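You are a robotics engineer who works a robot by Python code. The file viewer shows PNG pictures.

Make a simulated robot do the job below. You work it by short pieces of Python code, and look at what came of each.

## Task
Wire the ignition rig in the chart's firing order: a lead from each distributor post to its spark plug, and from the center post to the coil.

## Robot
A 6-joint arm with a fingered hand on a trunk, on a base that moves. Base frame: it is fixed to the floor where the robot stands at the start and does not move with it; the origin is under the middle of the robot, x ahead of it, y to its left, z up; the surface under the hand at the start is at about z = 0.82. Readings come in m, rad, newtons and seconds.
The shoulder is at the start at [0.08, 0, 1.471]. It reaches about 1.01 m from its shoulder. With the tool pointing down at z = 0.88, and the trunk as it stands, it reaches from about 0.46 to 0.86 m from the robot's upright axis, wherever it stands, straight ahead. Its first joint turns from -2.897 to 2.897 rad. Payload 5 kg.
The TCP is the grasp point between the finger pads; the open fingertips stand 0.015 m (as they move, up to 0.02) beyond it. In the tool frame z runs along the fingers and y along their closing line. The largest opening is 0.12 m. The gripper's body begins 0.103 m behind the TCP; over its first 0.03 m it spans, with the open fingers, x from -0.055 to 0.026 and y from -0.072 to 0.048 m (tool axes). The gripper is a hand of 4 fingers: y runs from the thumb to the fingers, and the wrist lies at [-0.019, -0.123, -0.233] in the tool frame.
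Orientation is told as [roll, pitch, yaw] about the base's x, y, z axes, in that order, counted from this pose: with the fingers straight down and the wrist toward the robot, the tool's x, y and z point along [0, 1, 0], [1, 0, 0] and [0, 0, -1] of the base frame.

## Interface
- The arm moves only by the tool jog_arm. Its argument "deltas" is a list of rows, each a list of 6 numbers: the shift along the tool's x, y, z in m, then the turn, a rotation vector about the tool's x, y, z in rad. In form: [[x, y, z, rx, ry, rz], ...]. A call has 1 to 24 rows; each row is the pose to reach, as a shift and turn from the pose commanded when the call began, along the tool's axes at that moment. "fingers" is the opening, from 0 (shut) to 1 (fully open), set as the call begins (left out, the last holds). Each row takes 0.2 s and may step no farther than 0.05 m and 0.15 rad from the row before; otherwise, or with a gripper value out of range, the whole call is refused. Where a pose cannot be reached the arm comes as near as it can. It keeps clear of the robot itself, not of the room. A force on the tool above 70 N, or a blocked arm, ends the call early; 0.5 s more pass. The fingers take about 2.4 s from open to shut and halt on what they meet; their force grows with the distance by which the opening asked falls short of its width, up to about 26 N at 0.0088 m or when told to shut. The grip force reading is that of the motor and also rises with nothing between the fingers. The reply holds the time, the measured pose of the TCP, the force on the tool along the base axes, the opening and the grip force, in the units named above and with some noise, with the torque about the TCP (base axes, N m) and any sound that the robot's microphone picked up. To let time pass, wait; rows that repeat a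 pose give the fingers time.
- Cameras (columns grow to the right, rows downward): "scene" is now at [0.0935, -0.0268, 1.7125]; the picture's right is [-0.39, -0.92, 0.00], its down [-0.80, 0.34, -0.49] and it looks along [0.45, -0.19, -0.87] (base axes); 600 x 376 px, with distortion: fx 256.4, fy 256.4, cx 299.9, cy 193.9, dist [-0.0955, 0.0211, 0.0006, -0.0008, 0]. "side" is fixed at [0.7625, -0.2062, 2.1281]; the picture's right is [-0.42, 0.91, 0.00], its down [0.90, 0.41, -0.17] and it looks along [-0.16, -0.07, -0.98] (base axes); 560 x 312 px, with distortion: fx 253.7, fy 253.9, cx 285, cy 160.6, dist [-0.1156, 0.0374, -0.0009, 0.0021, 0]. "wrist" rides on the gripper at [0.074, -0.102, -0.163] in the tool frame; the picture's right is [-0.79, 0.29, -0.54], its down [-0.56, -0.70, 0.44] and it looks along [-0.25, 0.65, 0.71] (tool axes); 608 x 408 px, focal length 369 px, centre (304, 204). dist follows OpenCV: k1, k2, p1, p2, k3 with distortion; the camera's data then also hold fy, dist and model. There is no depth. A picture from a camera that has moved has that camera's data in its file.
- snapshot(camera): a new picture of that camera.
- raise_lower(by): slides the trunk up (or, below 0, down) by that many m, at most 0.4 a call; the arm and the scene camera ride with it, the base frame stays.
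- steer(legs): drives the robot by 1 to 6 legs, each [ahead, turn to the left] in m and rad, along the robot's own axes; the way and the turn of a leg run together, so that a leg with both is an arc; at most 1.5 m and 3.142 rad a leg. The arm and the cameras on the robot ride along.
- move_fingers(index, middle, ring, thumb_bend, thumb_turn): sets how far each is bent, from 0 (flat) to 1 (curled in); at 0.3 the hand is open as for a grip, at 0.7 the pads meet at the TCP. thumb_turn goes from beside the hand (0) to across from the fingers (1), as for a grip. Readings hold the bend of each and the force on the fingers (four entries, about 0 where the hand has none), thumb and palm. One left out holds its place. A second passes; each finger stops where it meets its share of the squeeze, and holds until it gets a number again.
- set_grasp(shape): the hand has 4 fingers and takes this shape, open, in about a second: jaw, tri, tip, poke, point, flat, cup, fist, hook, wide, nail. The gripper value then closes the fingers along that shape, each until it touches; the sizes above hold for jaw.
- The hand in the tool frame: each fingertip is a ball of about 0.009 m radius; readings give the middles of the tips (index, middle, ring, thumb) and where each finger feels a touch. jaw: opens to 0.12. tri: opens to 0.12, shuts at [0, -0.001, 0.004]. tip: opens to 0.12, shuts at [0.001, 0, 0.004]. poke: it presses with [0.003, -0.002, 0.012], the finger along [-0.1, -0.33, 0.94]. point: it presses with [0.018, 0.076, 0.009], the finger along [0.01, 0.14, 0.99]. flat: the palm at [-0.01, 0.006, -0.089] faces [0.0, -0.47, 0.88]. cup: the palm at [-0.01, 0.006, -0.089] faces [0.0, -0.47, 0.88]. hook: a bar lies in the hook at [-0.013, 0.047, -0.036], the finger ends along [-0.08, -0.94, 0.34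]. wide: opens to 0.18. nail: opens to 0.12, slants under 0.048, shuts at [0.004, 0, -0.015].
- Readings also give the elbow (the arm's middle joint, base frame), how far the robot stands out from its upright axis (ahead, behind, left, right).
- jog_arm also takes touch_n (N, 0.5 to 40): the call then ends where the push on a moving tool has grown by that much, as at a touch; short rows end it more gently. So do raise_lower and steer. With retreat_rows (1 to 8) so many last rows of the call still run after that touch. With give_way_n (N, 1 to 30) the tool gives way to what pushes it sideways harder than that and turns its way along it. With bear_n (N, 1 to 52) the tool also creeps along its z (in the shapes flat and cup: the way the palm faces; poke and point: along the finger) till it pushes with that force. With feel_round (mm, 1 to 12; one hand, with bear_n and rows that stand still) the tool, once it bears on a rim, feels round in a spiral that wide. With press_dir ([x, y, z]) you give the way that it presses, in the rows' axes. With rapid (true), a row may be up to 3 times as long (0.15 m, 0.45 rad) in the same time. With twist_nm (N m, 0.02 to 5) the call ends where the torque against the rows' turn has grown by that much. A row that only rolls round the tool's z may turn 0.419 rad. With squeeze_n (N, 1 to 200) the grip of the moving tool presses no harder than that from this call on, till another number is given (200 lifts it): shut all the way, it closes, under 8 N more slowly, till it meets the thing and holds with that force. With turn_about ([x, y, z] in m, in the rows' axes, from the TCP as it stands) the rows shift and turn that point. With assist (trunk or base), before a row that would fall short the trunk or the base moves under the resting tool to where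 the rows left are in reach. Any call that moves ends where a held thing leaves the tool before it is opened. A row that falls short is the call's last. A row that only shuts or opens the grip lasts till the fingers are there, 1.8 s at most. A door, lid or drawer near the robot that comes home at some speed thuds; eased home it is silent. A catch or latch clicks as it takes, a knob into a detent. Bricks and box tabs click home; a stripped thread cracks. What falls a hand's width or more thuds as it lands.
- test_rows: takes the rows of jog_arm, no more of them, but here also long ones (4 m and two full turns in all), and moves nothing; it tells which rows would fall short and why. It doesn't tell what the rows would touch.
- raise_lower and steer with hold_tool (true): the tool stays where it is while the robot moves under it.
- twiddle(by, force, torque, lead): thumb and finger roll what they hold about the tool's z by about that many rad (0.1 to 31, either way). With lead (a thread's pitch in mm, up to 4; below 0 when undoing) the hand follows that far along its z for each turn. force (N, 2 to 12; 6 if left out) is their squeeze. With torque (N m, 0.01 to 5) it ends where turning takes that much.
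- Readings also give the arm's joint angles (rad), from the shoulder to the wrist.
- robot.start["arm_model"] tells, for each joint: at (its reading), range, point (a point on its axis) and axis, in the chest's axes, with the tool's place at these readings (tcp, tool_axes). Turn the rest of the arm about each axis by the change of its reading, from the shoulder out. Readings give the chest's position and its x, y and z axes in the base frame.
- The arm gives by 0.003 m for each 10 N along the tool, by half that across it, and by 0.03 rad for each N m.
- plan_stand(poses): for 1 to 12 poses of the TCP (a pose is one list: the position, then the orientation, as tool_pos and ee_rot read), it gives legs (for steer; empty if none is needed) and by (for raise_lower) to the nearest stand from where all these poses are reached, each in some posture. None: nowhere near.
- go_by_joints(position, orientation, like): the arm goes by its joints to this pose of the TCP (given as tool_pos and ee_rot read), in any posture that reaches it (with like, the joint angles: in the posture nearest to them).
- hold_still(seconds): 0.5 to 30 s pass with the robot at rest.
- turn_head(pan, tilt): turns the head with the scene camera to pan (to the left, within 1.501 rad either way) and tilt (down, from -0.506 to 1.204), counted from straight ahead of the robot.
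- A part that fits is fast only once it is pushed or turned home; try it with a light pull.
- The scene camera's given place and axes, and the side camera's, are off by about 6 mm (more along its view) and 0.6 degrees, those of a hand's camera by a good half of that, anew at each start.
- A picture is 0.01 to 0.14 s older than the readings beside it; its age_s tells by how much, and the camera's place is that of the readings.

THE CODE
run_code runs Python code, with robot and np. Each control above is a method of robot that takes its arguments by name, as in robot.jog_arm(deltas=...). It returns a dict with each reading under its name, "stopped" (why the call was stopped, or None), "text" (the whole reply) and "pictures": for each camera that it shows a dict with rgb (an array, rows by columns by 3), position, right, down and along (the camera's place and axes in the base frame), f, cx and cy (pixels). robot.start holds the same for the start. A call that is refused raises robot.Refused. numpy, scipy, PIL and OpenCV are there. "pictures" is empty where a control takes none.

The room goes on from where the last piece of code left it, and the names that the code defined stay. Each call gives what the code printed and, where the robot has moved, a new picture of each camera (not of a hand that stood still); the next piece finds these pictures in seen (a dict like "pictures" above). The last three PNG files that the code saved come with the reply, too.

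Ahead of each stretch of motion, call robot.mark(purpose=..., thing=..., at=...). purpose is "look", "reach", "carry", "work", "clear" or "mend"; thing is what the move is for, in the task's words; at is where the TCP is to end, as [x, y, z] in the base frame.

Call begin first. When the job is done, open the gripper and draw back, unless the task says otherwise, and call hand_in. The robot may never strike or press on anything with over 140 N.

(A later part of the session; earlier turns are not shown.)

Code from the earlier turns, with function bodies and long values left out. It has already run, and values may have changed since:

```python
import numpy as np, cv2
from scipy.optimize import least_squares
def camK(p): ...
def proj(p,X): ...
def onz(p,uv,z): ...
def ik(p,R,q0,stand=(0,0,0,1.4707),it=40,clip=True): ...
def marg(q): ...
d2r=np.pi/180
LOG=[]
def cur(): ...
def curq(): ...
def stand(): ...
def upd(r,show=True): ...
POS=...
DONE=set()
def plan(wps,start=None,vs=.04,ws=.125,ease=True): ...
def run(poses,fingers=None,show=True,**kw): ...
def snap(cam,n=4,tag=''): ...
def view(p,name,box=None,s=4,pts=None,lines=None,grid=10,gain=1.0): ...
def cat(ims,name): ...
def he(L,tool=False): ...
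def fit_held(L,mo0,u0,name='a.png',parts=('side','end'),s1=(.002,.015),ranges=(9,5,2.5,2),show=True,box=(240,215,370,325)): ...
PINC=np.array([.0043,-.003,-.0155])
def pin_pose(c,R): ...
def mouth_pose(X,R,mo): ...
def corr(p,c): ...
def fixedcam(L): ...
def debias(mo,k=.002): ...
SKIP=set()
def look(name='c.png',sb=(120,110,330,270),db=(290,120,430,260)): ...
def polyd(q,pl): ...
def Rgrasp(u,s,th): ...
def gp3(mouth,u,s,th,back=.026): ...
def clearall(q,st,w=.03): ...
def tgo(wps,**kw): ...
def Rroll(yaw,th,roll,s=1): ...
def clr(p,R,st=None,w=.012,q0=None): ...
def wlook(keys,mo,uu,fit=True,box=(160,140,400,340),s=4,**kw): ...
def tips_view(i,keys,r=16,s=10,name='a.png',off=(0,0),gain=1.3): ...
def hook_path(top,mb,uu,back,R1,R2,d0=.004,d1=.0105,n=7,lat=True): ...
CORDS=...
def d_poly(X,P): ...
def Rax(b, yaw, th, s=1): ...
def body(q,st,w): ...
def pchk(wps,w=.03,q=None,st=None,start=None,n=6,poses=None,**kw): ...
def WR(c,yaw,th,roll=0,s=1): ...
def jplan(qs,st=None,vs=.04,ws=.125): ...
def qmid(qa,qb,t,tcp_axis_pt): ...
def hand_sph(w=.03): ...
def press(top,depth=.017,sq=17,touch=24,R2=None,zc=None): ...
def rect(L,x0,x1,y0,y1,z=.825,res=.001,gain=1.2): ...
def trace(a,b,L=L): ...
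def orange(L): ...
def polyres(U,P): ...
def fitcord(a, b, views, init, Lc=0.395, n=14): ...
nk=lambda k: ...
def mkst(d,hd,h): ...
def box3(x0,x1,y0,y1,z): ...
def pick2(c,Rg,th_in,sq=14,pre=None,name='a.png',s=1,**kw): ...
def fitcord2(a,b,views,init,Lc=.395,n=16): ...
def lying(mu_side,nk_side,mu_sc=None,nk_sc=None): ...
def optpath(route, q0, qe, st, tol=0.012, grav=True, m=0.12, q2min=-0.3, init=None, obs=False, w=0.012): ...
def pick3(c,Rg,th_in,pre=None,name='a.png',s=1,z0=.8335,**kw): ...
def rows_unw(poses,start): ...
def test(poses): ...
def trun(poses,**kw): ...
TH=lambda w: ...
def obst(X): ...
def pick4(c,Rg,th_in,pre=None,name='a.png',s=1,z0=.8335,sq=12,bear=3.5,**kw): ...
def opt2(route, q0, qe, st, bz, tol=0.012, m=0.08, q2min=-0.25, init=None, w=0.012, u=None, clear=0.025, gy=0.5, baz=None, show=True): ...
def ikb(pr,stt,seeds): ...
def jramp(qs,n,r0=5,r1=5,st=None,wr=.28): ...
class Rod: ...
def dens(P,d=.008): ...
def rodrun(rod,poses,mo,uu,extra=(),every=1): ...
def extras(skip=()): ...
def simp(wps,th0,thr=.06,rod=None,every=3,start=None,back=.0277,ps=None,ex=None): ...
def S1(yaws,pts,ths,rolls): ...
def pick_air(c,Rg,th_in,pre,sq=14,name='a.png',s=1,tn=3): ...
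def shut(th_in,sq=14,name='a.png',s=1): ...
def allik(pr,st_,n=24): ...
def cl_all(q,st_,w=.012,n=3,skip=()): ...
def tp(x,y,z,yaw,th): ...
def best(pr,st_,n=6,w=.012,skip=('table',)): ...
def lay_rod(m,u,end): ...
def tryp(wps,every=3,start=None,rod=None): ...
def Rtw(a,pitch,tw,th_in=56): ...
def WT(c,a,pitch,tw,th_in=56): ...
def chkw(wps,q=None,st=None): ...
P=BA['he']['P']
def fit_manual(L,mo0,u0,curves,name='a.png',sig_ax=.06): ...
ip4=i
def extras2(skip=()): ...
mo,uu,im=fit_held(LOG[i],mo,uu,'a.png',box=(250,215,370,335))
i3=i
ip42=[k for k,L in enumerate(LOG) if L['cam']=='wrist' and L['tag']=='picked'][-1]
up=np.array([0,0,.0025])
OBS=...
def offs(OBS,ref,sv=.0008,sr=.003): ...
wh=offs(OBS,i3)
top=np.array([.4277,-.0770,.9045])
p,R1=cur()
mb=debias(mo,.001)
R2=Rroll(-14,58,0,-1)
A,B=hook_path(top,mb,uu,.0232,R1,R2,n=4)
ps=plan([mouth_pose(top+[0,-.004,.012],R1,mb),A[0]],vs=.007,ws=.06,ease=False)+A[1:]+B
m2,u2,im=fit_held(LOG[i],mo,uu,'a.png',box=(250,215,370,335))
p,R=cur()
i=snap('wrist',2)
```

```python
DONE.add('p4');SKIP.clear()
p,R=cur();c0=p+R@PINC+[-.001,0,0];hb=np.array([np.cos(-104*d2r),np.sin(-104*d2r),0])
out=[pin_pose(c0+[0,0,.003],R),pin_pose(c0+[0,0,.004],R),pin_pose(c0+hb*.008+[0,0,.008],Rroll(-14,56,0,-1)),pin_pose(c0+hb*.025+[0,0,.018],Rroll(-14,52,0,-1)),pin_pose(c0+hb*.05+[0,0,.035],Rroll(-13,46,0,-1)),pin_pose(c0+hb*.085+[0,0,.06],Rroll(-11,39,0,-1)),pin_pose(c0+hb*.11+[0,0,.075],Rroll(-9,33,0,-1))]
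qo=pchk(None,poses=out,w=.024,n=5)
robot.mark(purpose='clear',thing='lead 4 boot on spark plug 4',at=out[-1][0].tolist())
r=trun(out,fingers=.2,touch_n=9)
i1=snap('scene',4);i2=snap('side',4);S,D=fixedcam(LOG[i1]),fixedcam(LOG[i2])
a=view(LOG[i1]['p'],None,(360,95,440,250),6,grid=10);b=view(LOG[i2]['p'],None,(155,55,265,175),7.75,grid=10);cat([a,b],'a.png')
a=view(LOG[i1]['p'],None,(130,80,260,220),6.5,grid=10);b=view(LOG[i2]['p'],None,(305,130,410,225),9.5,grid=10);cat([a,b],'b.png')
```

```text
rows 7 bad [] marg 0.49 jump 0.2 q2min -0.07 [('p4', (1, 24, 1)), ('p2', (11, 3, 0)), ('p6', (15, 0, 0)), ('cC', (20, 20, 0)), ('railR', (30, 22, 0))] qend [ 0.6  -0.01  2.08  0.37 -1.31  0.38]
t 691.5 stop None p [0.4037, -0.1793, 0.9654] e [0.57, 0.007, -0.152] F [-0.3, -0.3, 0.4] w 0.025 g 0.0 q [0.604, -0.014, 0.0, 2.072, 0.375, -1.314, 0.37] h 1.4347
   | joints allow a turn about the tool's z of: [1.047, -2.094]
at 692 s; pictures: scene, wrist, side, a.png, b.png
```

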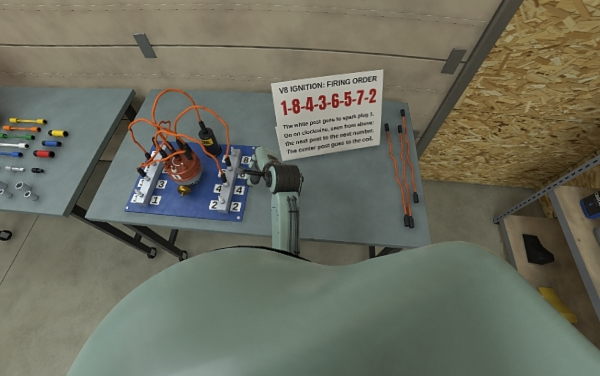

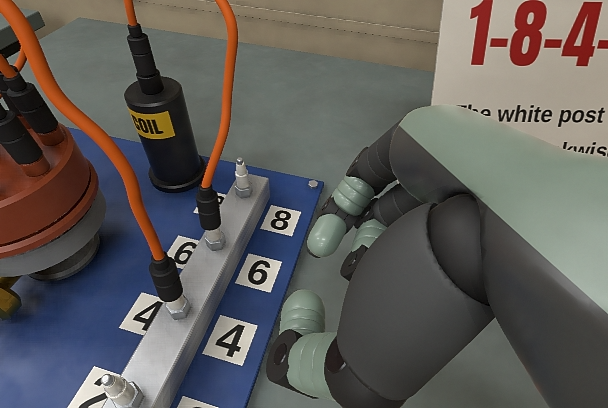

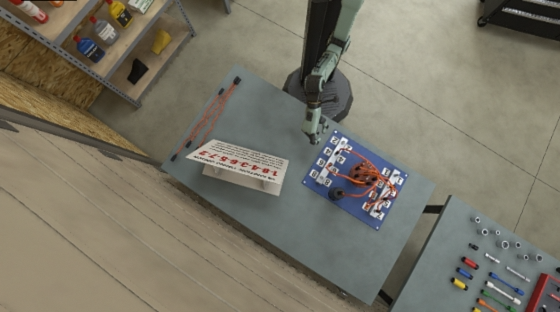

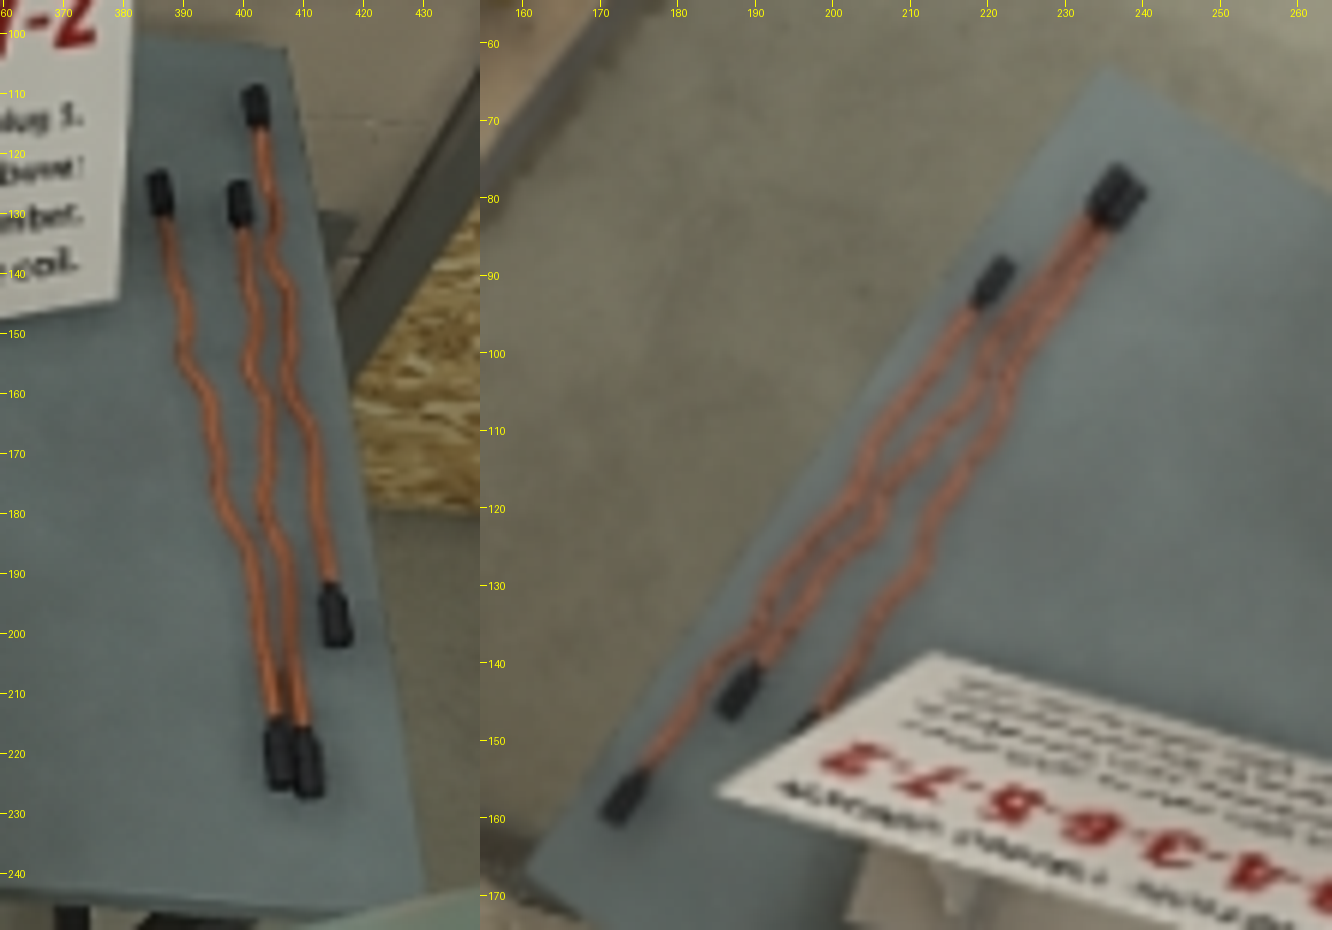

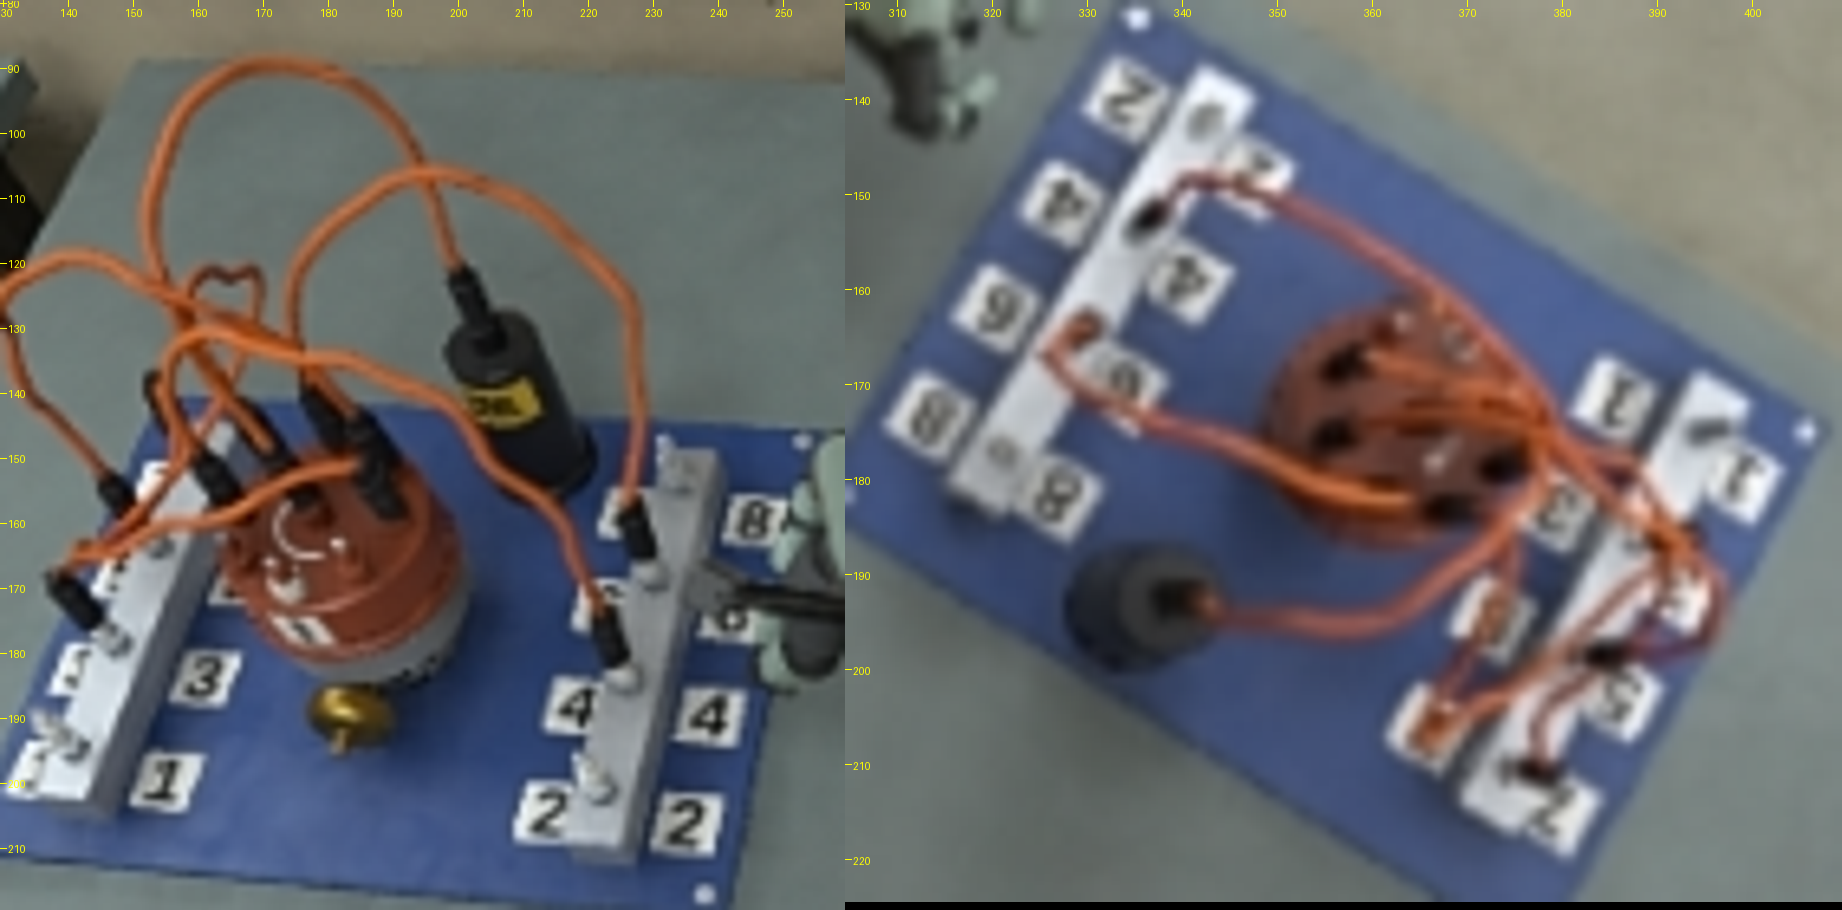

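```python
CORDS['I']=fitcord2(nk('d4'),nk('p4'),[(S,[(159,147),(155,138),(158,131.5),(164,131),(174,134),(185,136),(197,140.5),(204,150),(214,158),(218,167)],.002),(D,[(378,175),(373,167),(365,159.5),(355,153),(346,149),(341,148)],.003)],[(.485,.11,1.057),(.46,.06,1.1),(.43,-.008,1.1),(.42,-.057,1.05),(.425,-.076,.98)]);print(CORDS['I'].round(3).tolist())
EN={}
for k,sm,sn,dm,dn in [('E',(406.3,226),(405.3,213.5),(239.7,79),(235.3,85)),('F',(411.5,227.3),(409.7,215),(237.7,76.3),(233,82.8)),('G',(416,202.3),(414,191),(222.7,88),(218,94.8))]:
    EN[k]=lying(dm,dn,sm,sn)
print('far',[onz(S,uv,.829).round(3) for uv in [(385.7,123),(399,124.5),(401.5,108.7)]],'chart corner',onz(S,(379,144.5),.822),'edge',onz(S,(407,102.5),.82),onz(S,(430,243),.82))
def mk(x,y,hd,h): return (x,y,hd*d2r,h)
for bx,by in [(-.17,-.45),(-.19,-.55),(-.20,-.62),(-.21,-.70)]:
  for h in (1.435,1.52):
    st_=mk(bx,by,82,h);row=[]
    for k in 'EG':
        m,u=EN[k];c=m-u*.026;a_=np.arctan2(u[1],u[0])/d2r%360
        q=ikb(WR(np.r_[c[:2],.83],a_-90,-30,0),st_,[[2.1,.5,.9,.7,-1.6,-2.2],[1.9,.3,1.2,.8,-1.5,-2.]])
        row.append(None if q is None else (q.round(2).tolist(),round(float(marg(q)),2)))
    print(bx,by,h,row)
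```

```text
cost 13.2
[[0.489, 0.121, 1.009], [0.491, 0.116, 1.035], [0.491, 0.11, 1.061], [0.488, 0.098, 1.084], [0.483, 0.078, 1.102], [0.474, 0.055, 1.11], [0.464, 0.03, 1.11], [0.458, 0.004, 1.107], [0.453, -0.021, 1.099], [0.448, -0.042, 1.084], [0.439, -0.054, 1.062], [0.434, -0.067, 1.038], [0.431, -0.076, 1.013], [0.428, -0.077, 0.986], [0.428, -0.077, 0.959], [0.43, -0.076, 0.932]]
[ 0.2445 -0.7188  0.829 ] az 171 len 0.046
[ 0.2364 -0.7367  0.829 ] az 173 len 0.047
[ 0.3337 -0.7803  0.829 ] az 174 len 0.048
far [array([ 0.733, -0.749,  0.829]), array([ 0.723, -0.808,  0.829]), array([ 0.822, -0.846,  0.829])] chart corner [ 0.6176 -0.6955  0.822 ] edge [ 0.8728 -0.8906  0.82  ] [ 0.1781 -0.7941  0.82  ]
-0.17 -0.45 1.435 [None, None]
-0.17 -0.45 1.52 [None, None]
-0.19 -0.55 1.435 [None, None]
-0.19 -0.55 1.52 [None, None]
-0.2 -0.62 1.435 [None, None]
-0.2 -0.62 1.52 [None, None]
-0.21 -0.7 1.435 [None, None]
-0.21 -0.7 1.52 [None, None]
at 692 s; pictures: none, as the robot has not moved
```

```python
m,u=EN['E'];cE=np.r_[(m-u*.026)[:2],.83];m,u=EN['G'];cG=np.r_[(m-u*.026)[:2],.83]
def b2(pr,st_):
    a0=-np.arctan2(pr[0][1]-st_[1],pr[0][0]-st_[0])+st_[2]
    qs=[]
    for s in ([a0+.3,.5,.7,.4,-1.7,-2.],[a0,.2,1.2,0,-1.3,0],[a0-.3,.4,.9,-.4,-1.,1.5],[a0+.2,.2,1.2,.6,-1.3,-1.]):
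        q,e=ik(*pr,s,st_)
        if e<1e-3 and q[2]>.35: qs.append(q)
    return max(qs,key=marg) if qs else None
for bx,by,hd in [(-.19,-.55,82),(-.2,-.7,82),(-.1,-.6,82)]:
  for h in (1.48,1.55):
    st_=mk(bx,by,hd,h);row=[]
    for th,ro in ((-30,0),(-30,-12),(-20,0),(-20,-12),(-10,0),(0,0)):
        q=b2(WR(cE,81,th,ro),st_);row.append(None if q is None else round(float(marg(q)),2))
    print(bx,by,h,row)
st=stand()
for h in (1.30,1.36,1.435):
    st_=(st[0],st[1],st[2],h)
    for nm,c in (('E',cE),('G',cG)):
        print(h,nm,[(th,None if (q:=b2(WR(c,-98,th,0,-1),st_)) is None else q.round(2).tolist()) for th in (-30,-15,0,20)])
```

```text
-0.19 -0.55 1.48 [None, None, None, None, None, 0.35]
-0.19 -0.55 1.55 [None, None, None, None, None, None]
-0.2 -0.7 1.48 [None, None, 0.31, 0.28, 0.28, 0.32]
-0.2 -0.7 1.55 [None, None, None, None, None, 0.54]
-0.1 -0.6 1.48 [0.19, 0.11, 0.08, 0.1, 0.09, 0.14]
-0.1 -0.6 1.55 [None, None, None, 0.37, 0.34, 0.34]
1.3 E [(-30, [1.19, 0.5, 1.38, -0.85, -1.87, 0.65]), (-15, [1.23, 0.39, 1.61, -0.7, -1.79, 0.73]), (0, [1.3, 0.28, 1.78, -0.53, -1.66, 0.83]), (20, [1.39, 0.13, 1.93, -0.31, -1.4, 0.96])]
1.3 G [(-30, [1.18, 0.85, 0.74, -0.8, -1.67, 0.87]), (-15, [1.22, 0.68, 1.12, -0.68, -1.64, 0.87]), (0, [1.27, 0.54, 1.37, -0.54, -1.54, 0.93]), (20, [1.35, 0.37, 1.58, -0.34, -1.31, 1.04])]
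1.36 E [(-30, [1.19, 0.48, 1.24, -0.82, -1.76, 0.78]), (-15, [1.23, 0.36, 1.48, -0.68, -1.66, 0.84]), (0, [1.3, 0.24, 1.66, -0.53, -1.52, 0.92]), (20, [1.39, 0.09, 1.8, -0.32, -1.24, 1.02])]
1.36 G [(-30, None), (-15, [1.22, 0.67, 0.96, -0.68, -1.51, 0.98]), (0, [1.27, 0.51, 1.24, -0.55, -1.4, 1.01]), (20, [1.35, 0.35, 1.44, -0.36, -1.16, 1.1])]
1.435 E [(-30, [1.19, 0.5, 0.99, -0.8, -1.6, 0.95]), (-15, [1.23, 0.35, 1.28, -0.68, -1.5, 0.97]), (0, [1.3, 0.22, 1.47, -0.55, -1.34, 1.03]), (20, [1.39, 0.07, 1.6, -0.36, -1.03, 1.1])]
1.435 G [(-30, None), (-15, [1.22, 0.73, 0.61, -0.71, -1.29, 1.16]), (0, [1.27, 0.53, 1.0, -0.58, -1.21, 1.14]), (20, [1.35, 0.35, 1.22, -0.41, -0.96, 1.19])]
at 692 s; pictures: none, as the robot has not moved
```

```python
def hcl(pr,w=.012,skip=(),n=3):
    P_,R_=pr;H=np.vstack([hand_sph(w),[[.0055,w/2+.0054,-.0137,.009],[.003,-w/2-.0115,-.0168,.009]]]);X=P_+H[:,:3]@R_.T;rad=H[:,3]
    o={k:(round(float((v-rad).min())*1000),int((v-rad).argmin())) for k,v in obst(X).items() if k not in skip}
    return sorted(o.items(),key=lambda kv:kv[1][0])[:n]
for k,yaws in (('d8',(-135,-120,-105,-90)),('d1',(-120,-105,-90)),('d2',(-100,-85,-70,-55))):
  for yw in yaws:
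    for th,ro in ((40,0),(55,0),(70,0)):
        pr=WR(np.array(POS[k])+[0,0,.006],yw,th,ro,-1);q=b2(pr,st)
        print(k,yw,th,None if q is None else round(float(marg(q)),2),hcl(pr,skip=(k,'cD')))
```

```text
d8 -135 40 None [('d4', (4, 19)), ('d1', (8, 18)), ('cI', (13, 19))]
d8 -135 55 None [('d4', (5, 19)), ('d1', (8, 18)), ('cI', (14, 19))]
d8 -135 70 None [('d4', (5, 19)), ('d1', (8, 18)), ('cap', (8, 22))]
d8 -120 40 None [('d1', (5, 18)), ('d4', (11, 25)), ('cI', (19, 19))]
d8 -120 55 None [('d1', (4, 18)), ('d4', (11, 25)), ('cap', (13, 22))]
d8 -120 70 None [('cap', (2, 22)), ('d1', (3, 18)), ('d4', (11, 25))]
d8 -105 40 None [('d1', (5, 18)), ('d4', (15, 25)), ('dc', (19, 24))]
d8 -105 55 None [('d1', (3, 18)), ('cap', (8, 22)), ('d4', (14, 25))]
d8 -105 70 None [('cap', (-4, 22)), ('d1', (1, 18)), ('d4', (14, 25))]
d8 -90 40 0.23 [('d1', (1, 23)), ('dc', (16, 18)), ('cap', (17, 22))]
d8 -90 55 0.15 [('d1', (-4, 23)), ('cap', (4, 22)), ('dc', (16, 24))]
d8 -90 70 None [('cap', (-8, 22)), ('d1', (-6, 23)), ('dc', (16, 24))]
d1 -120 40 None [('d8', (2, 19)), ('d2', (13, 24)), ('d4', (19, 3))]
d1 -120 55 None [('d8', (1, 19)), ('d2', (13, 24)), ('d4', (21, 3))]
d1 -120 70 None [('d8', (0, 19)), ('d2', (13, 24)), ('cap', (15, 22))]
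d1 -105 40 0.09 [('d8', (6, 19)), ('d2', (10, 24)), ('cap', (24, 24))]
d1 -105 55 None [('d8', (6, 19)), ('d2', (11, 24)), ('cap', (21, 22))]
d1 -105 70 None [('d8', (5, 19)), ('d2', (11, 24)), ('cap', (12, 22))]
d1 -90 40 0.17 [('d2', (8, 18)), ('d8', (12, 19)), ('cap', (24, 24))]
d1 -90 55 0.24 [('d2', (8, 18)), ('d8', (12, 19)), ('cap', (18, 22))]
d1 -90 70 None [('d2', (8, 18)), ('cap', (8, 22)), ('d8', (12, 19))]
d2 -100 40 0.1 [('d1', (2, 19)), ('d7', (13, 24)), ('d8', (16, 3))]
d2 -100 55 0.14 [('d1', (1, 19)), ('d7', (13, 24)), ('d8', (15, 3))]
d2 -100 70 None [('d1', (-2, 3)), ('d7', (13, 24)), ('cap', (13, 7))]
d2 -85 40 0.23 [('d1', (1, 19)), ('d7', (9, 24)), ('d8', (22, 3))]
d2 -85 55 0.36 [('d1', (0, 19)), ('d7', (9, 24)), ('d8', (22, 3))]
d2 -85 70 0.09 [('d1', (-2, 3)), ('d7', (9, 24)), ('cap', (15, 7))]
d2 -70 40 0.4 [('d1', (3, 19)), ('d7', (6, 24)), ('cap', (24, 24))]
d2 -70 55 0.58 [('d1', (2, 19)), ('d7', (6, 24)), ('cap', (23, 22))]
d2 -70 70 0.26 [('d1', (2, 19)), ('d7', (6, 24)), ('cap', (14, 22))]
d2 -55 40 0.58 [('d7', (2, 18)), ('d1', (8, 19)), ('cap', (24, 24))]
d2 -55 55 0.82 [('d7', (3, 18)), ('d1', (8, 19)), ('cap', (20, 22))]
d2 -55 70 0.45 [('d7', (4, 24)), ('d1', (8, 19)), ('cap', (11, 22))]
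at 692 s; pictures: none, as the robot has not moved
```

```python
cEs=np.array([onz(S,uv,.8235) for uv in [(405,212),(403,200),(401,186),(396.5,178),(394.8,170),(394,161),(390,153),(390.3,145),(387,131)]]);cFs=np.array([onz(S,uv,.8235) for uv in [(409.5,214),(407.8,200),(407,187),(403.5,179),(404,170),(403.7,162),(401,155),(402,147),(400,133)]])
print(cEs.round(3)[:,:2].tolist());print(cFs.round(3)[:,:2].tolist())
cm=np.r_[cEs[4,:2],.83]
for th in (-30,-20,-10,0):
    pr=WR(cm,-94,th,0);q=b2(pr,st);print(th,None if q is None else (q.round(2),cl_all(q,st,.022,3)))
for c,yw,th in [((.34,-.71,.86),-90,-12),((.36,-.6,.88),-55,-12),((.39,-.47,.86),-20,-12),((.40,-.45,.832),-18,-12)]:
    q=b2(WR(c,yw,th,0),st);print(c,None if q is None else (q.round(2),cl_all(q,st,.01,2)))
```

```text
[[0.3, -0.73], [0.349, -0.734], [0.41, -0.741], [0.447, -0.731], [0.485, -0.733], [0.529, -0.74], [0.57, -0.733], [0.612, -0.744], [0.691, -0.747]]
[[0.291, -0.745], [0.348, -0.753], [0.404, -0.764], [0.441, -0.759], [0.483, -0.771], [0.522, -0.78], [0.558, -0.778], [0.6, -0.793], [0.678, -0.803]]
-30 (array([ 1.18,  0.47,  0.97, -0.48, -0.75,  1.46]), [('table', (0, 24)), ('chart', (116, 3)), ('chartback', (159, 3))])
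-20 (array([ 1.15,  0.55,  0.89, -0.53, -0.9 ,  1.4 ]), [('table', (0, 24)), ('chart', (114, 3)), ('chartback', (134, 16))])
-10 (array([ 1.12,  0.67,  0.72, -0.59, -1.01,  1.38]), [('table', (-1, 24)), ('chartback', (107, 16)), ('chart', (112, 3))])
0 None
(0.34, -0.71, 0.86) (array([ 1.27,  0.22,  1.53, -0.4 , -1.2 ,  0.99]), [('table', (29, 24)), ('chartback', (256, 16))])
(0.36, -0.6, 0.88) (array([ 1.23,  0.08,  1.77, -0.03, -1.17,  0.38]), [('table', (49, 24)), ('chart', (217, 0))])
(0.39, -0.47, 0.86) (array([ 1.11,  0.05,  1.75,  0.3 , -1.19, -0.13]), [('table', (29, 24)), ('chart', (139, 1))])
(0.4, -0.45, 0.832) (array([ 1.06,  0.05,  1.67,  0.3 , -1.1 , -0.15]), [('table', (1, 24)), ('chart', (115, 1))])
at 692 s; pictures: none, as the robot has not moved
```

```python
import inspect
i1=snap('scene',3);i2=snap('side',3)
view(LOG[i1]['p'],'a.png',None,2,grid=40);view(LOG[i2]['p'],'b.png',None,2.2,grid=40)
print(PINC,POS)
```

```text
[ 0.0043 -0.003  -0.0155] {'p1': [np.float64(0.4006001477166555), np.float64(0.24475741164509632), np.float64(0.9075948868572403)], 'p3': [np.float64(0.4699924787459664), np.float64(0.23521205184395225), np.float64(0.9075948868572403)], 'p5': [np.float64(0.5393848097752774), np.float64(0.22566669204280818), np.float64(0.9075948868572403)], 'p7': [np.float64(0.6087771408045883), np.float64(0.2161213322416641), np.float64(0.9075948868572403)], 'p2': [np.float64(0.3601416430438738), np.float64(-0.06691488631075151), np.float64(0.9075948868572403)], 'p4': [np.float64(0.4295339740731847), np.float64(-0.07646024611189561), np.float64(0.9075948868572403)], 'p6': [np.float64(0.4989263051024957), np.float64(-0.08600560591303968), np.float64(0.9075948868572403)], 'p8': [np.float64(0.5683186361318067), np.float64(-0.09555096571418376), np.float64(0.9075948868572403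)], 'coil': [np.float64(0.6114546621714665), np.float64(0.0018168703627835074), np.float64(0.9804641166120813)], 'dc': [np.float64(0.4827943628249866), np.float64(0.07528188514355551), np.float64(0.9909733571838334)], 'd1': [np.float64(0.4373745040254162), np.float64(0.08170262379278427), np.float64(0.9849191968164044)], 'd8': [np.float64(0.4552178205063711), np.float64(0.11193872314036342), np.float64(0.9849191968164044)], 'd4': [np.float64(0.4892151014742154), np.float64(0.12070174394312588), np.float64(0.9849191968164044)], 'd3': [np.float64(0.5194512008217945), np.float64(0.102858427462171), np.float64(0.9849191968164044)], 'd6': [np.float64(0.528214221624557), np.float64(0.06886114649432674), np.float64(0.9849191968164044)], 'd5': [np.float64(0.5103709051436021), np.float64(0.038625047146747596), np.float64(0.9849191968164044)], 'd7': [np.float64(0.47637362417575785), np.float64(0.029862026343985125), np.float64(0.9849191968164044)], 'd2': [np.float64(0.4461375248281787), np.float64(0.04770534282494002), np.float64(0.9849191968164044)]}
at 692 s; pictures: a.png, b.png
```

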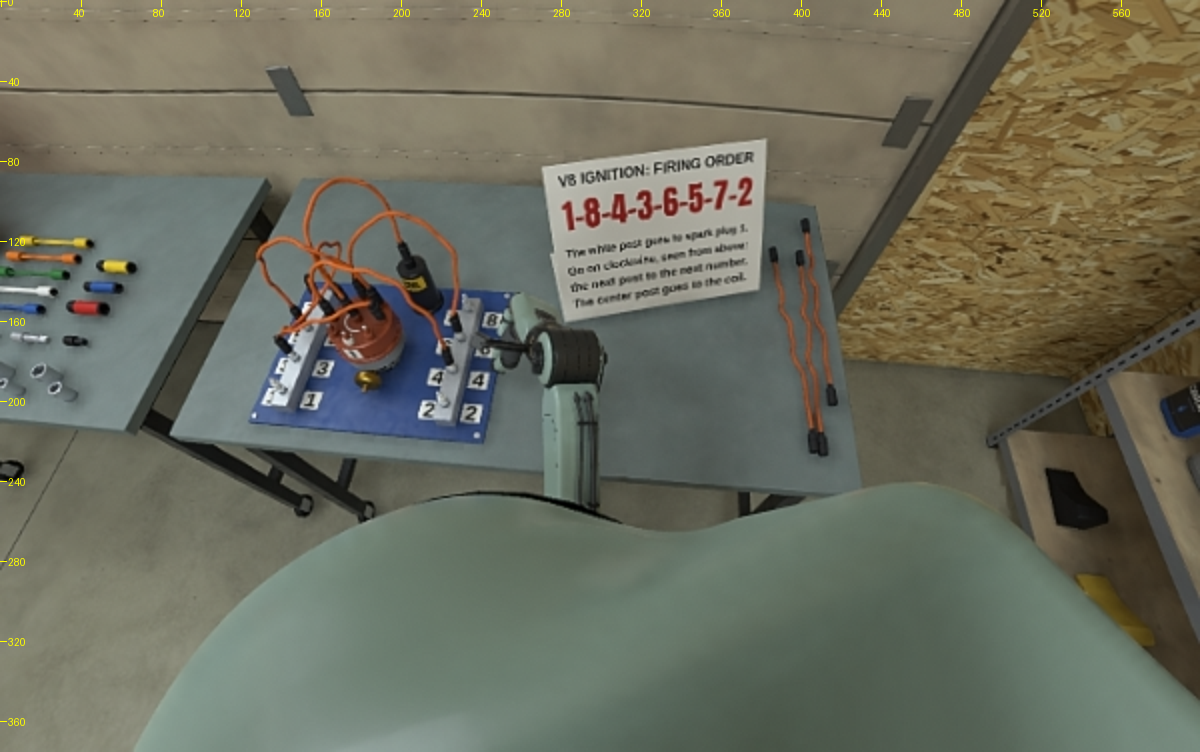

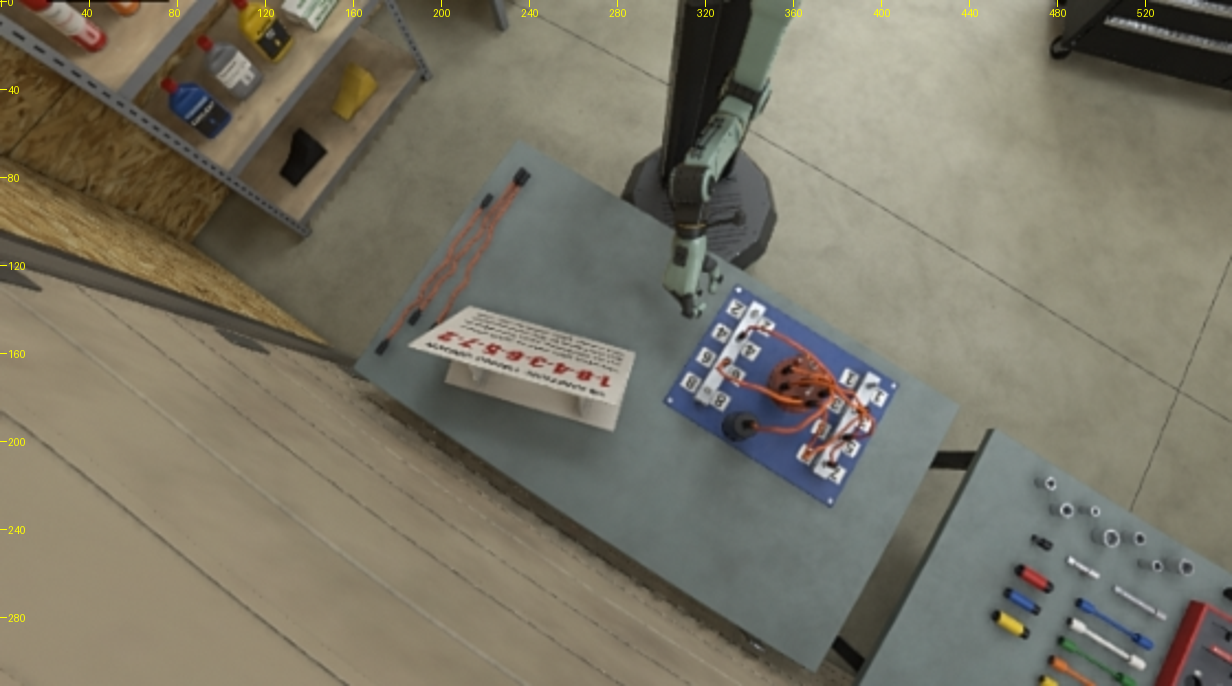

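```python
S,D=fixedcam(LOG[i1]),fixedcam(LOG[i2])
a=view(LOG[i1]['p'],None,(360,100,440,240),6,grid=10,lines=[proj(S,cEs),proj(S,cFs)]);b=view(LOG[i2]['p'],None,(160,60,260,170),7,grid=10,lines=[proj(D,cEs),proj(D,cFs)]);cat([a,b],'a.png')
print(np.round(cEs,3),EN)
```

```text
[[ 0.3   -0.73   0.824]
 [ 0.349 -0.734  0.824]
 [ 0.41  -0.741  0.824]
 [ 0.447 -0.731  0.824]
 [ 0.485 -0.733  0.824]
 [ 0.529 -0.74   0.824]
 [ 0.57  -0.733  0.824]
 [ 0.612 -0.744  0.824]
 [ 0.691 -0.747  0.824]] {'E': (array([ 0.2445, -0.7188,  0.829 ]), array([-0.9885,  0.1514,  0.    ])), 'F': (array([ 0.2364, -0.7367,  0.829 ]), array([-0.993 ,  0.1183,  0.    ])), 'G': (array([ 0.3337, -0.7803,  0.829 ]), array([-0.9944,  0.1054,  0.    ]))}
at 692 s; pictures: a.png
```

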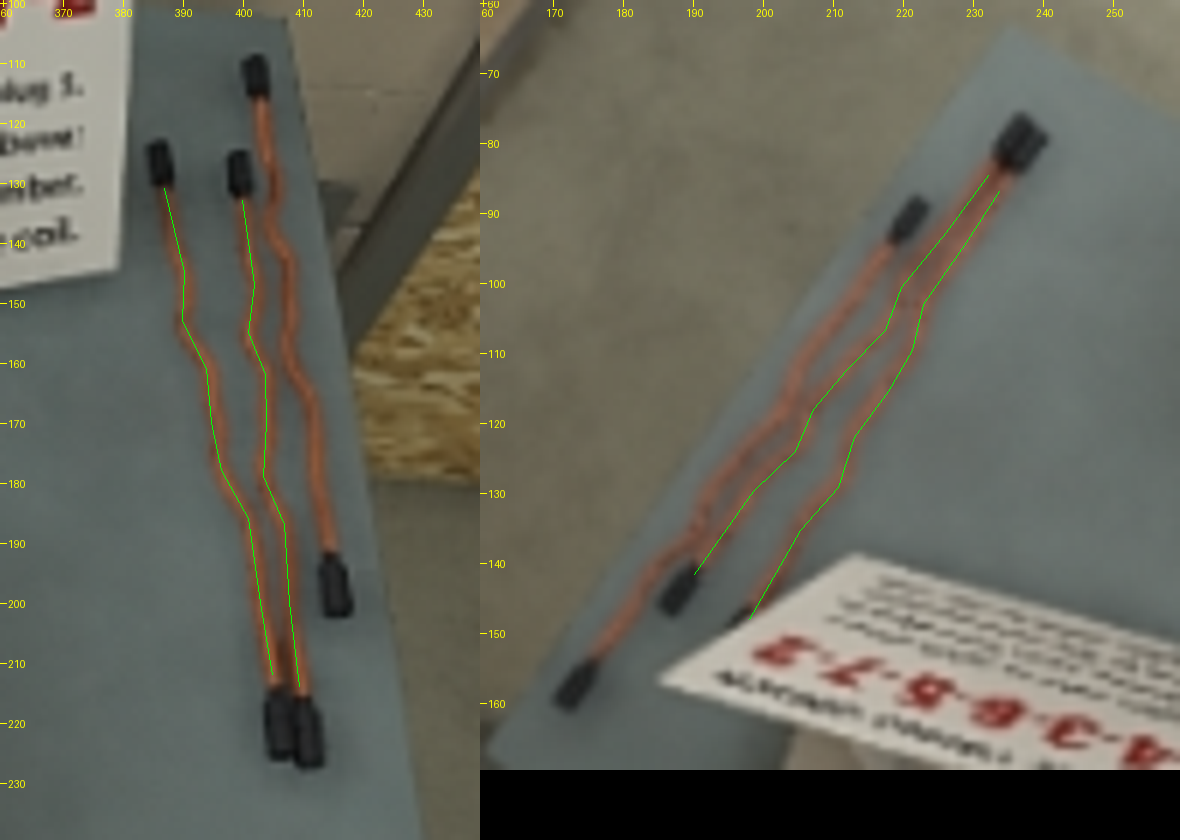

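```python
p,R=cur();print(p,R.round(2),curq())
cm=np.array([.485,-.733,.83])
wps=[WR([.41,-.26,.955],-25,20,0),WR([.43,-.45,.94],-55,-5,0),WR([.465,-.66,.895],-86,-22,0),WR([.485,-.733,.855],-94,-24,0)]
Q=[curq()]+chkw(wps)
ps=jramp(Q,20,r0=3,r1=4);qe=pchk(None,poses=ps,w=.012)
print(test(ps))
w2=[WR(cm,-94,-24,0),WR([.40,-.72,.84],-92,-22,0),WR([.35,-.68,.845],-78,-18,0),WR([.36,-.58,.845],-48,-12,0),WR([.40,-.45,.84],-20,-8,0)]
chkw(w2,q=qe);
```

```text
[ 0.4037 -0.1793  0.9654] [[ 0.13  0.99  0.08]
 [ 0.83 -0.15  0.53]
 [ 0.54 -0.01 -0.84]] [ 0.604 -0.014  2.072  0.375 -1.314  0.37 ]
[ 0.27  0.19  1.87 -0.66 -1.7   0.42] 0.0 yaw -25 gy 0.00 [('cI', (59, 16)), ('p4', (104, 16)), ('table', (124, 24))]
[ 0.78  0.16  1.87 -0.38 -1.49  0.72] 0.0 yaw -55 gy 0.00 [('table', (109, 24)), ('chartback', (157, 1)), ('chart', (158, 0))]
[ 1.1   0.33  1.42 -0.38 -1.12  1.16] 0.0 yaw -86 gy 0.00 [('table', (65, 24)), ('chart', (144, 24)), ('chartback', (172, 3))]
[ 1.16  0.5   1.03 -0.48 -0.92  1.37] 0.0 yaw -94 gy 0.00 [('table', (25, 24)), ('chart', (121, 3)), ('chartback', (158, 16))]
max step 0.047 0.169
rows 20 bad [] marg 0.33 jump 0.18 q2min -0.01 [('table', (25, 24, 19)), ('cI', (66, 16, 6)), ('p4', (93, 24, 1)), ('board', (106, 24, 3)), ('p6', (107, 1, 2)), ('cC', (107, 1, 2))] qend [ 1.16  0.5   1.03 -0.48 -0.92  1.37]
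every row is in reach
[ 1.16  0.52  0.93 -0.51 -0.84  1.42] 0.0 yaw -94 gy 0.00 [('table', (0, 24)), ('chart', (116, 3)), ('chartback', (145, 16))]
[ 1.24  0.29  1.33 -0.39 -0.98  1.19] 0.0 yaw -92 gy 0.00 [('table', (10, 24)), ('chart', (199, 3)), ('chartback', (221, 16))]
[ 1.3   0.14  1.57 -0.19 -1.02  0.79] 0.0 yaw -78 gy 0.00 [('table', (15, 24)), ('chart', (244, 24)), ('chartback', (275, 16))]
[ 1.23  0.05  1.7   0.06 -1.08  0.24] 0.0 yaw -48 gy 0.00 [('table', (14, 24)), ('chart', (197, 1)), ('chartback', (233, 1))]
[ 1.01  0.04  1.71  0.18 -1.12 -0.07] 0.0 yaw -20 gy 0.00 [('table', (9, 24)), ('chart', (117, 1)), ('chartback', (151, 1))]
at 692 s; pictures: scene, wrist, side
```

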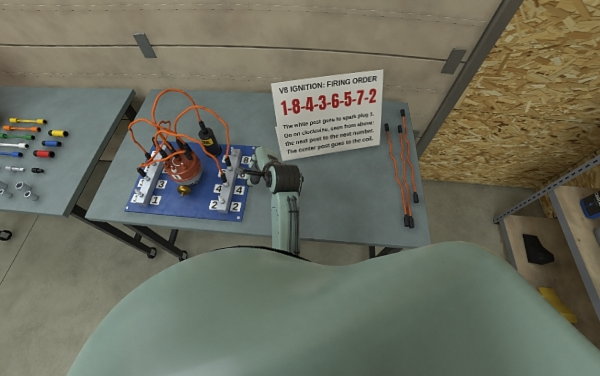

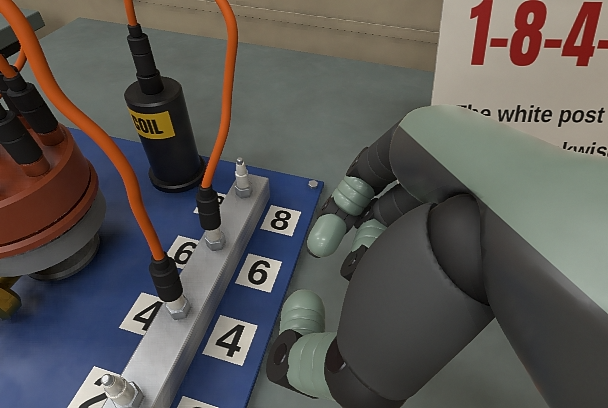

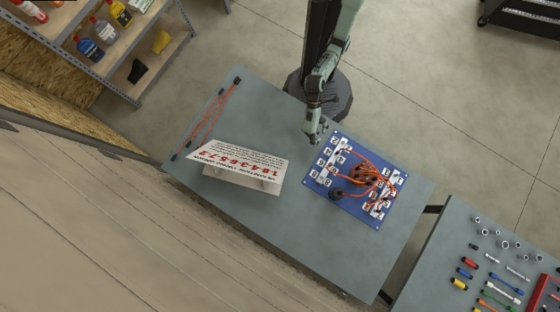

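```python
wps=[WR([.415,-.27,.968],-22,-30,0),WR([.435,-.45,.945],-52,-27,0),WR([.468,-.66,.895],-86,-25,0),WR([.485,-.733,.855],-94,-24,0)]
Q=[curq()]+chkw(wps)
ps=jramp(Q,19,r0=3,r1=4,wr=.3);qe=pchk(None,poses=ps,w=.012)
robot.mark(purpose='reach',thing='spare lead for plug 8',at=WR(cm,-94,-24,0)[0].tolist())
r=trun(ps,fingers=.18)
i=snap('wrist',2);pw=he(LOG[i]);t=LOG[i]['tp']+np.array(LOG[i]['tips'])@LOG[i]['tR'].T;print(t.round(4))
view(LOG[i]['p'],'a.png',None,2,grid=20,lines=[proj(pw,cEs),proj(pw,cFs)],pts={'i':proj(pw,np.r_[t[0,:2],.824])[0],'t':proj(pw,np.r_[t[3,:2],.824])[0]})
```

```text
[ 0.73 -0.03  2.06  0.26 -1.27  0.44] 0.0 yaw -22 gy 0.00 [('table', (138, 24)), ('chartback', (142, 1)), ('chart', (147, 1))]
[ 0.94  0.04  1.94  0.   -1.2   0.7 ] 0.0 yaw -52 gy 0.00 [('table', (115, 24)), ('chart', (157, 24)), ('chartback', (159, 0))]
[ 1.11  0.32  1.43 -0.36 -1.07  1.18] 0.0 yaw -86 gy 0.00 [('table', (65, 24)), ('chart', (141, 24)), ('chartback', (169, 24))]
[ 1.16  0.5   1.03 -0.48 -0.92  1.37] 0.0 yaw -94 gy 0.00 [('table', (25, 24)), ('chart', (121, 3)), ('chartback', (158, 16))]
max step 0.038 0.11
rows 19 bad [] marg 0.49 jump 0.13 q2min -0.03 [('table', (25, 24, 18)), ('p4', (101, 24, 0)), ('cI', (101, 24, 0)), ('p6', (119, 0, 0)), ('chart', (121, 3, 18)), ('cC', (121, 0, 0))] qend [ 1.16  0.5   1.03 -0.48 -0.92  1.37]
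t 695.8 stop None p [0.4884, -0.737, 0.8377] e [0.422, 0.001, -1.639] F [-0.6, -0.9, -0.1] w 0.0216 g 0.0 q [1.168, 0.497, 0.0, 1.031, -0.469, -0.911, 1.365] h 1.4347
   | joints allow a turn about the tool's z of: [0.873, -0.698]
[[ 0.4851 -0.7574  0.8516]
 [ 0.456  -0.7298  0.8838]
 [ 0.4327 -0.7251  0.8835]
 [ 0.4853 -0.7159  0.8542]]
at 696 s; pictures: scene, wrist, side, a.png
```

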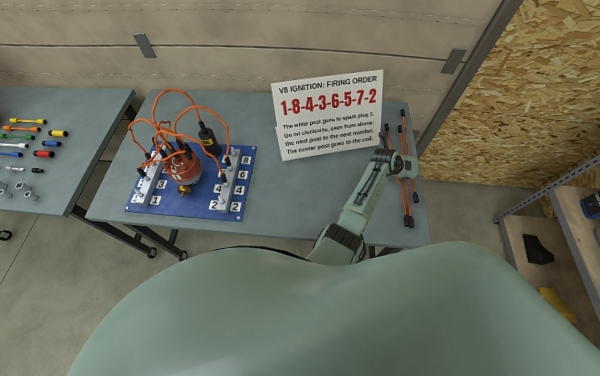

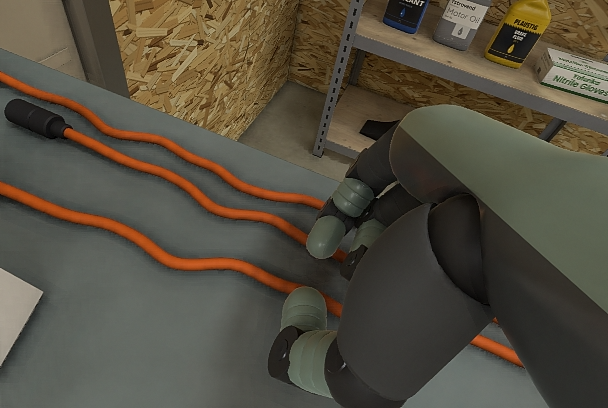

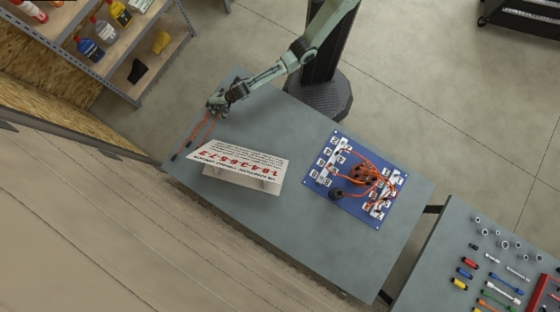

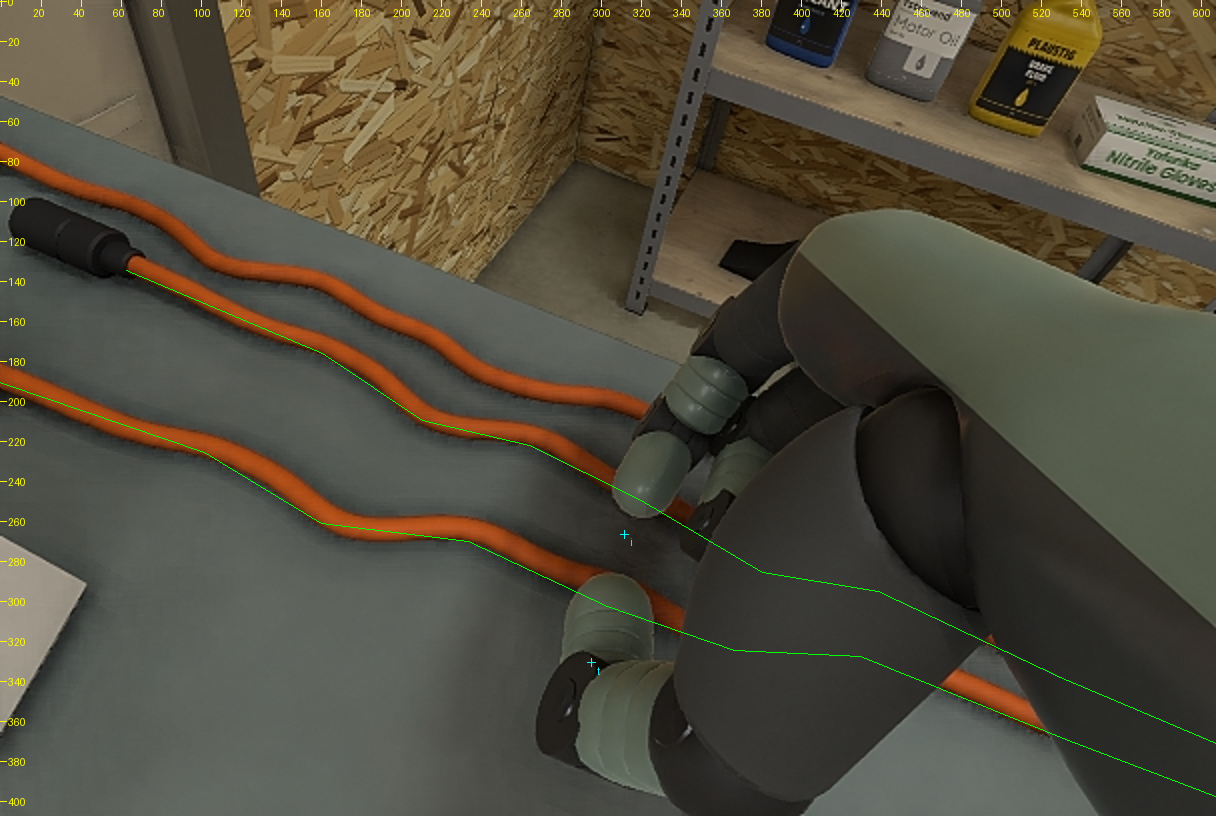

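```python
c=np.array([.485,-.7335,.83]);Rg=Rroll(-94,-24,2)
r=run(plan([pin_pose(np.r_[c[:2],.8365],Rg)],vs=.012,ws=.06,ease=False),show=False)
r=run([pin_pose(np.r_[c[:2],z],Rg) for z in (.8335,.831,.8285,.826)],touch_n=2.5,show=False)
p,R=cur();t=p+np.array(r['fingertips'])@R.T;print('touch',bool(r['stopped']),t[[0,3]].round(4).tolist(),'F',r['wrist_force'],r['touch'])
r=upd(robot.jog_arm(deltas=[[0]*6]*5,fingers=0,squeeze_n=10,bear_n=3.5,press_dir=(R.T@[0,0,-1]).tolist()))
p,R=cur();t=p+np.array(r['fingertips'])@R.T;print(t[[0,3]].round(4),np.linalg.norm(t[0]-t[3]))
i=snap('wrist',2);view(LOG[i]['p'],'a.png',(220,200,400,340),6,gain=1.3)
```

```text
touch True [[0.4838, -0.7549, 0.8309], [0.4844, -0.714, 0.8309]] F [0.6, -0.1, 1.9] [None, None, None, [-0.0031, -0.0238, -0.0066]]
t 700.7 stop None p [0.4864, -0.7365, 0.8167] e [0.416, -0.038, -1.645] F [-1.3, -0.2, 3.5] w 0.0 g 10.7 q [1.152, 0.504, 0.0, 0.944, -0.562, -0.84, 1.456] h 1.4352
   | mean force: [-1.2, -0.3, 3.82]
   | joints allow a turn about the tool's z of: [0.698, -0.524]
[[ 0.4864 -0.7439  0.8329]
 [ 0.485  -0.7245  0.8328]] 0.019411852049714358
at 701 s; pictures: scene, wrist, side, a.png
```

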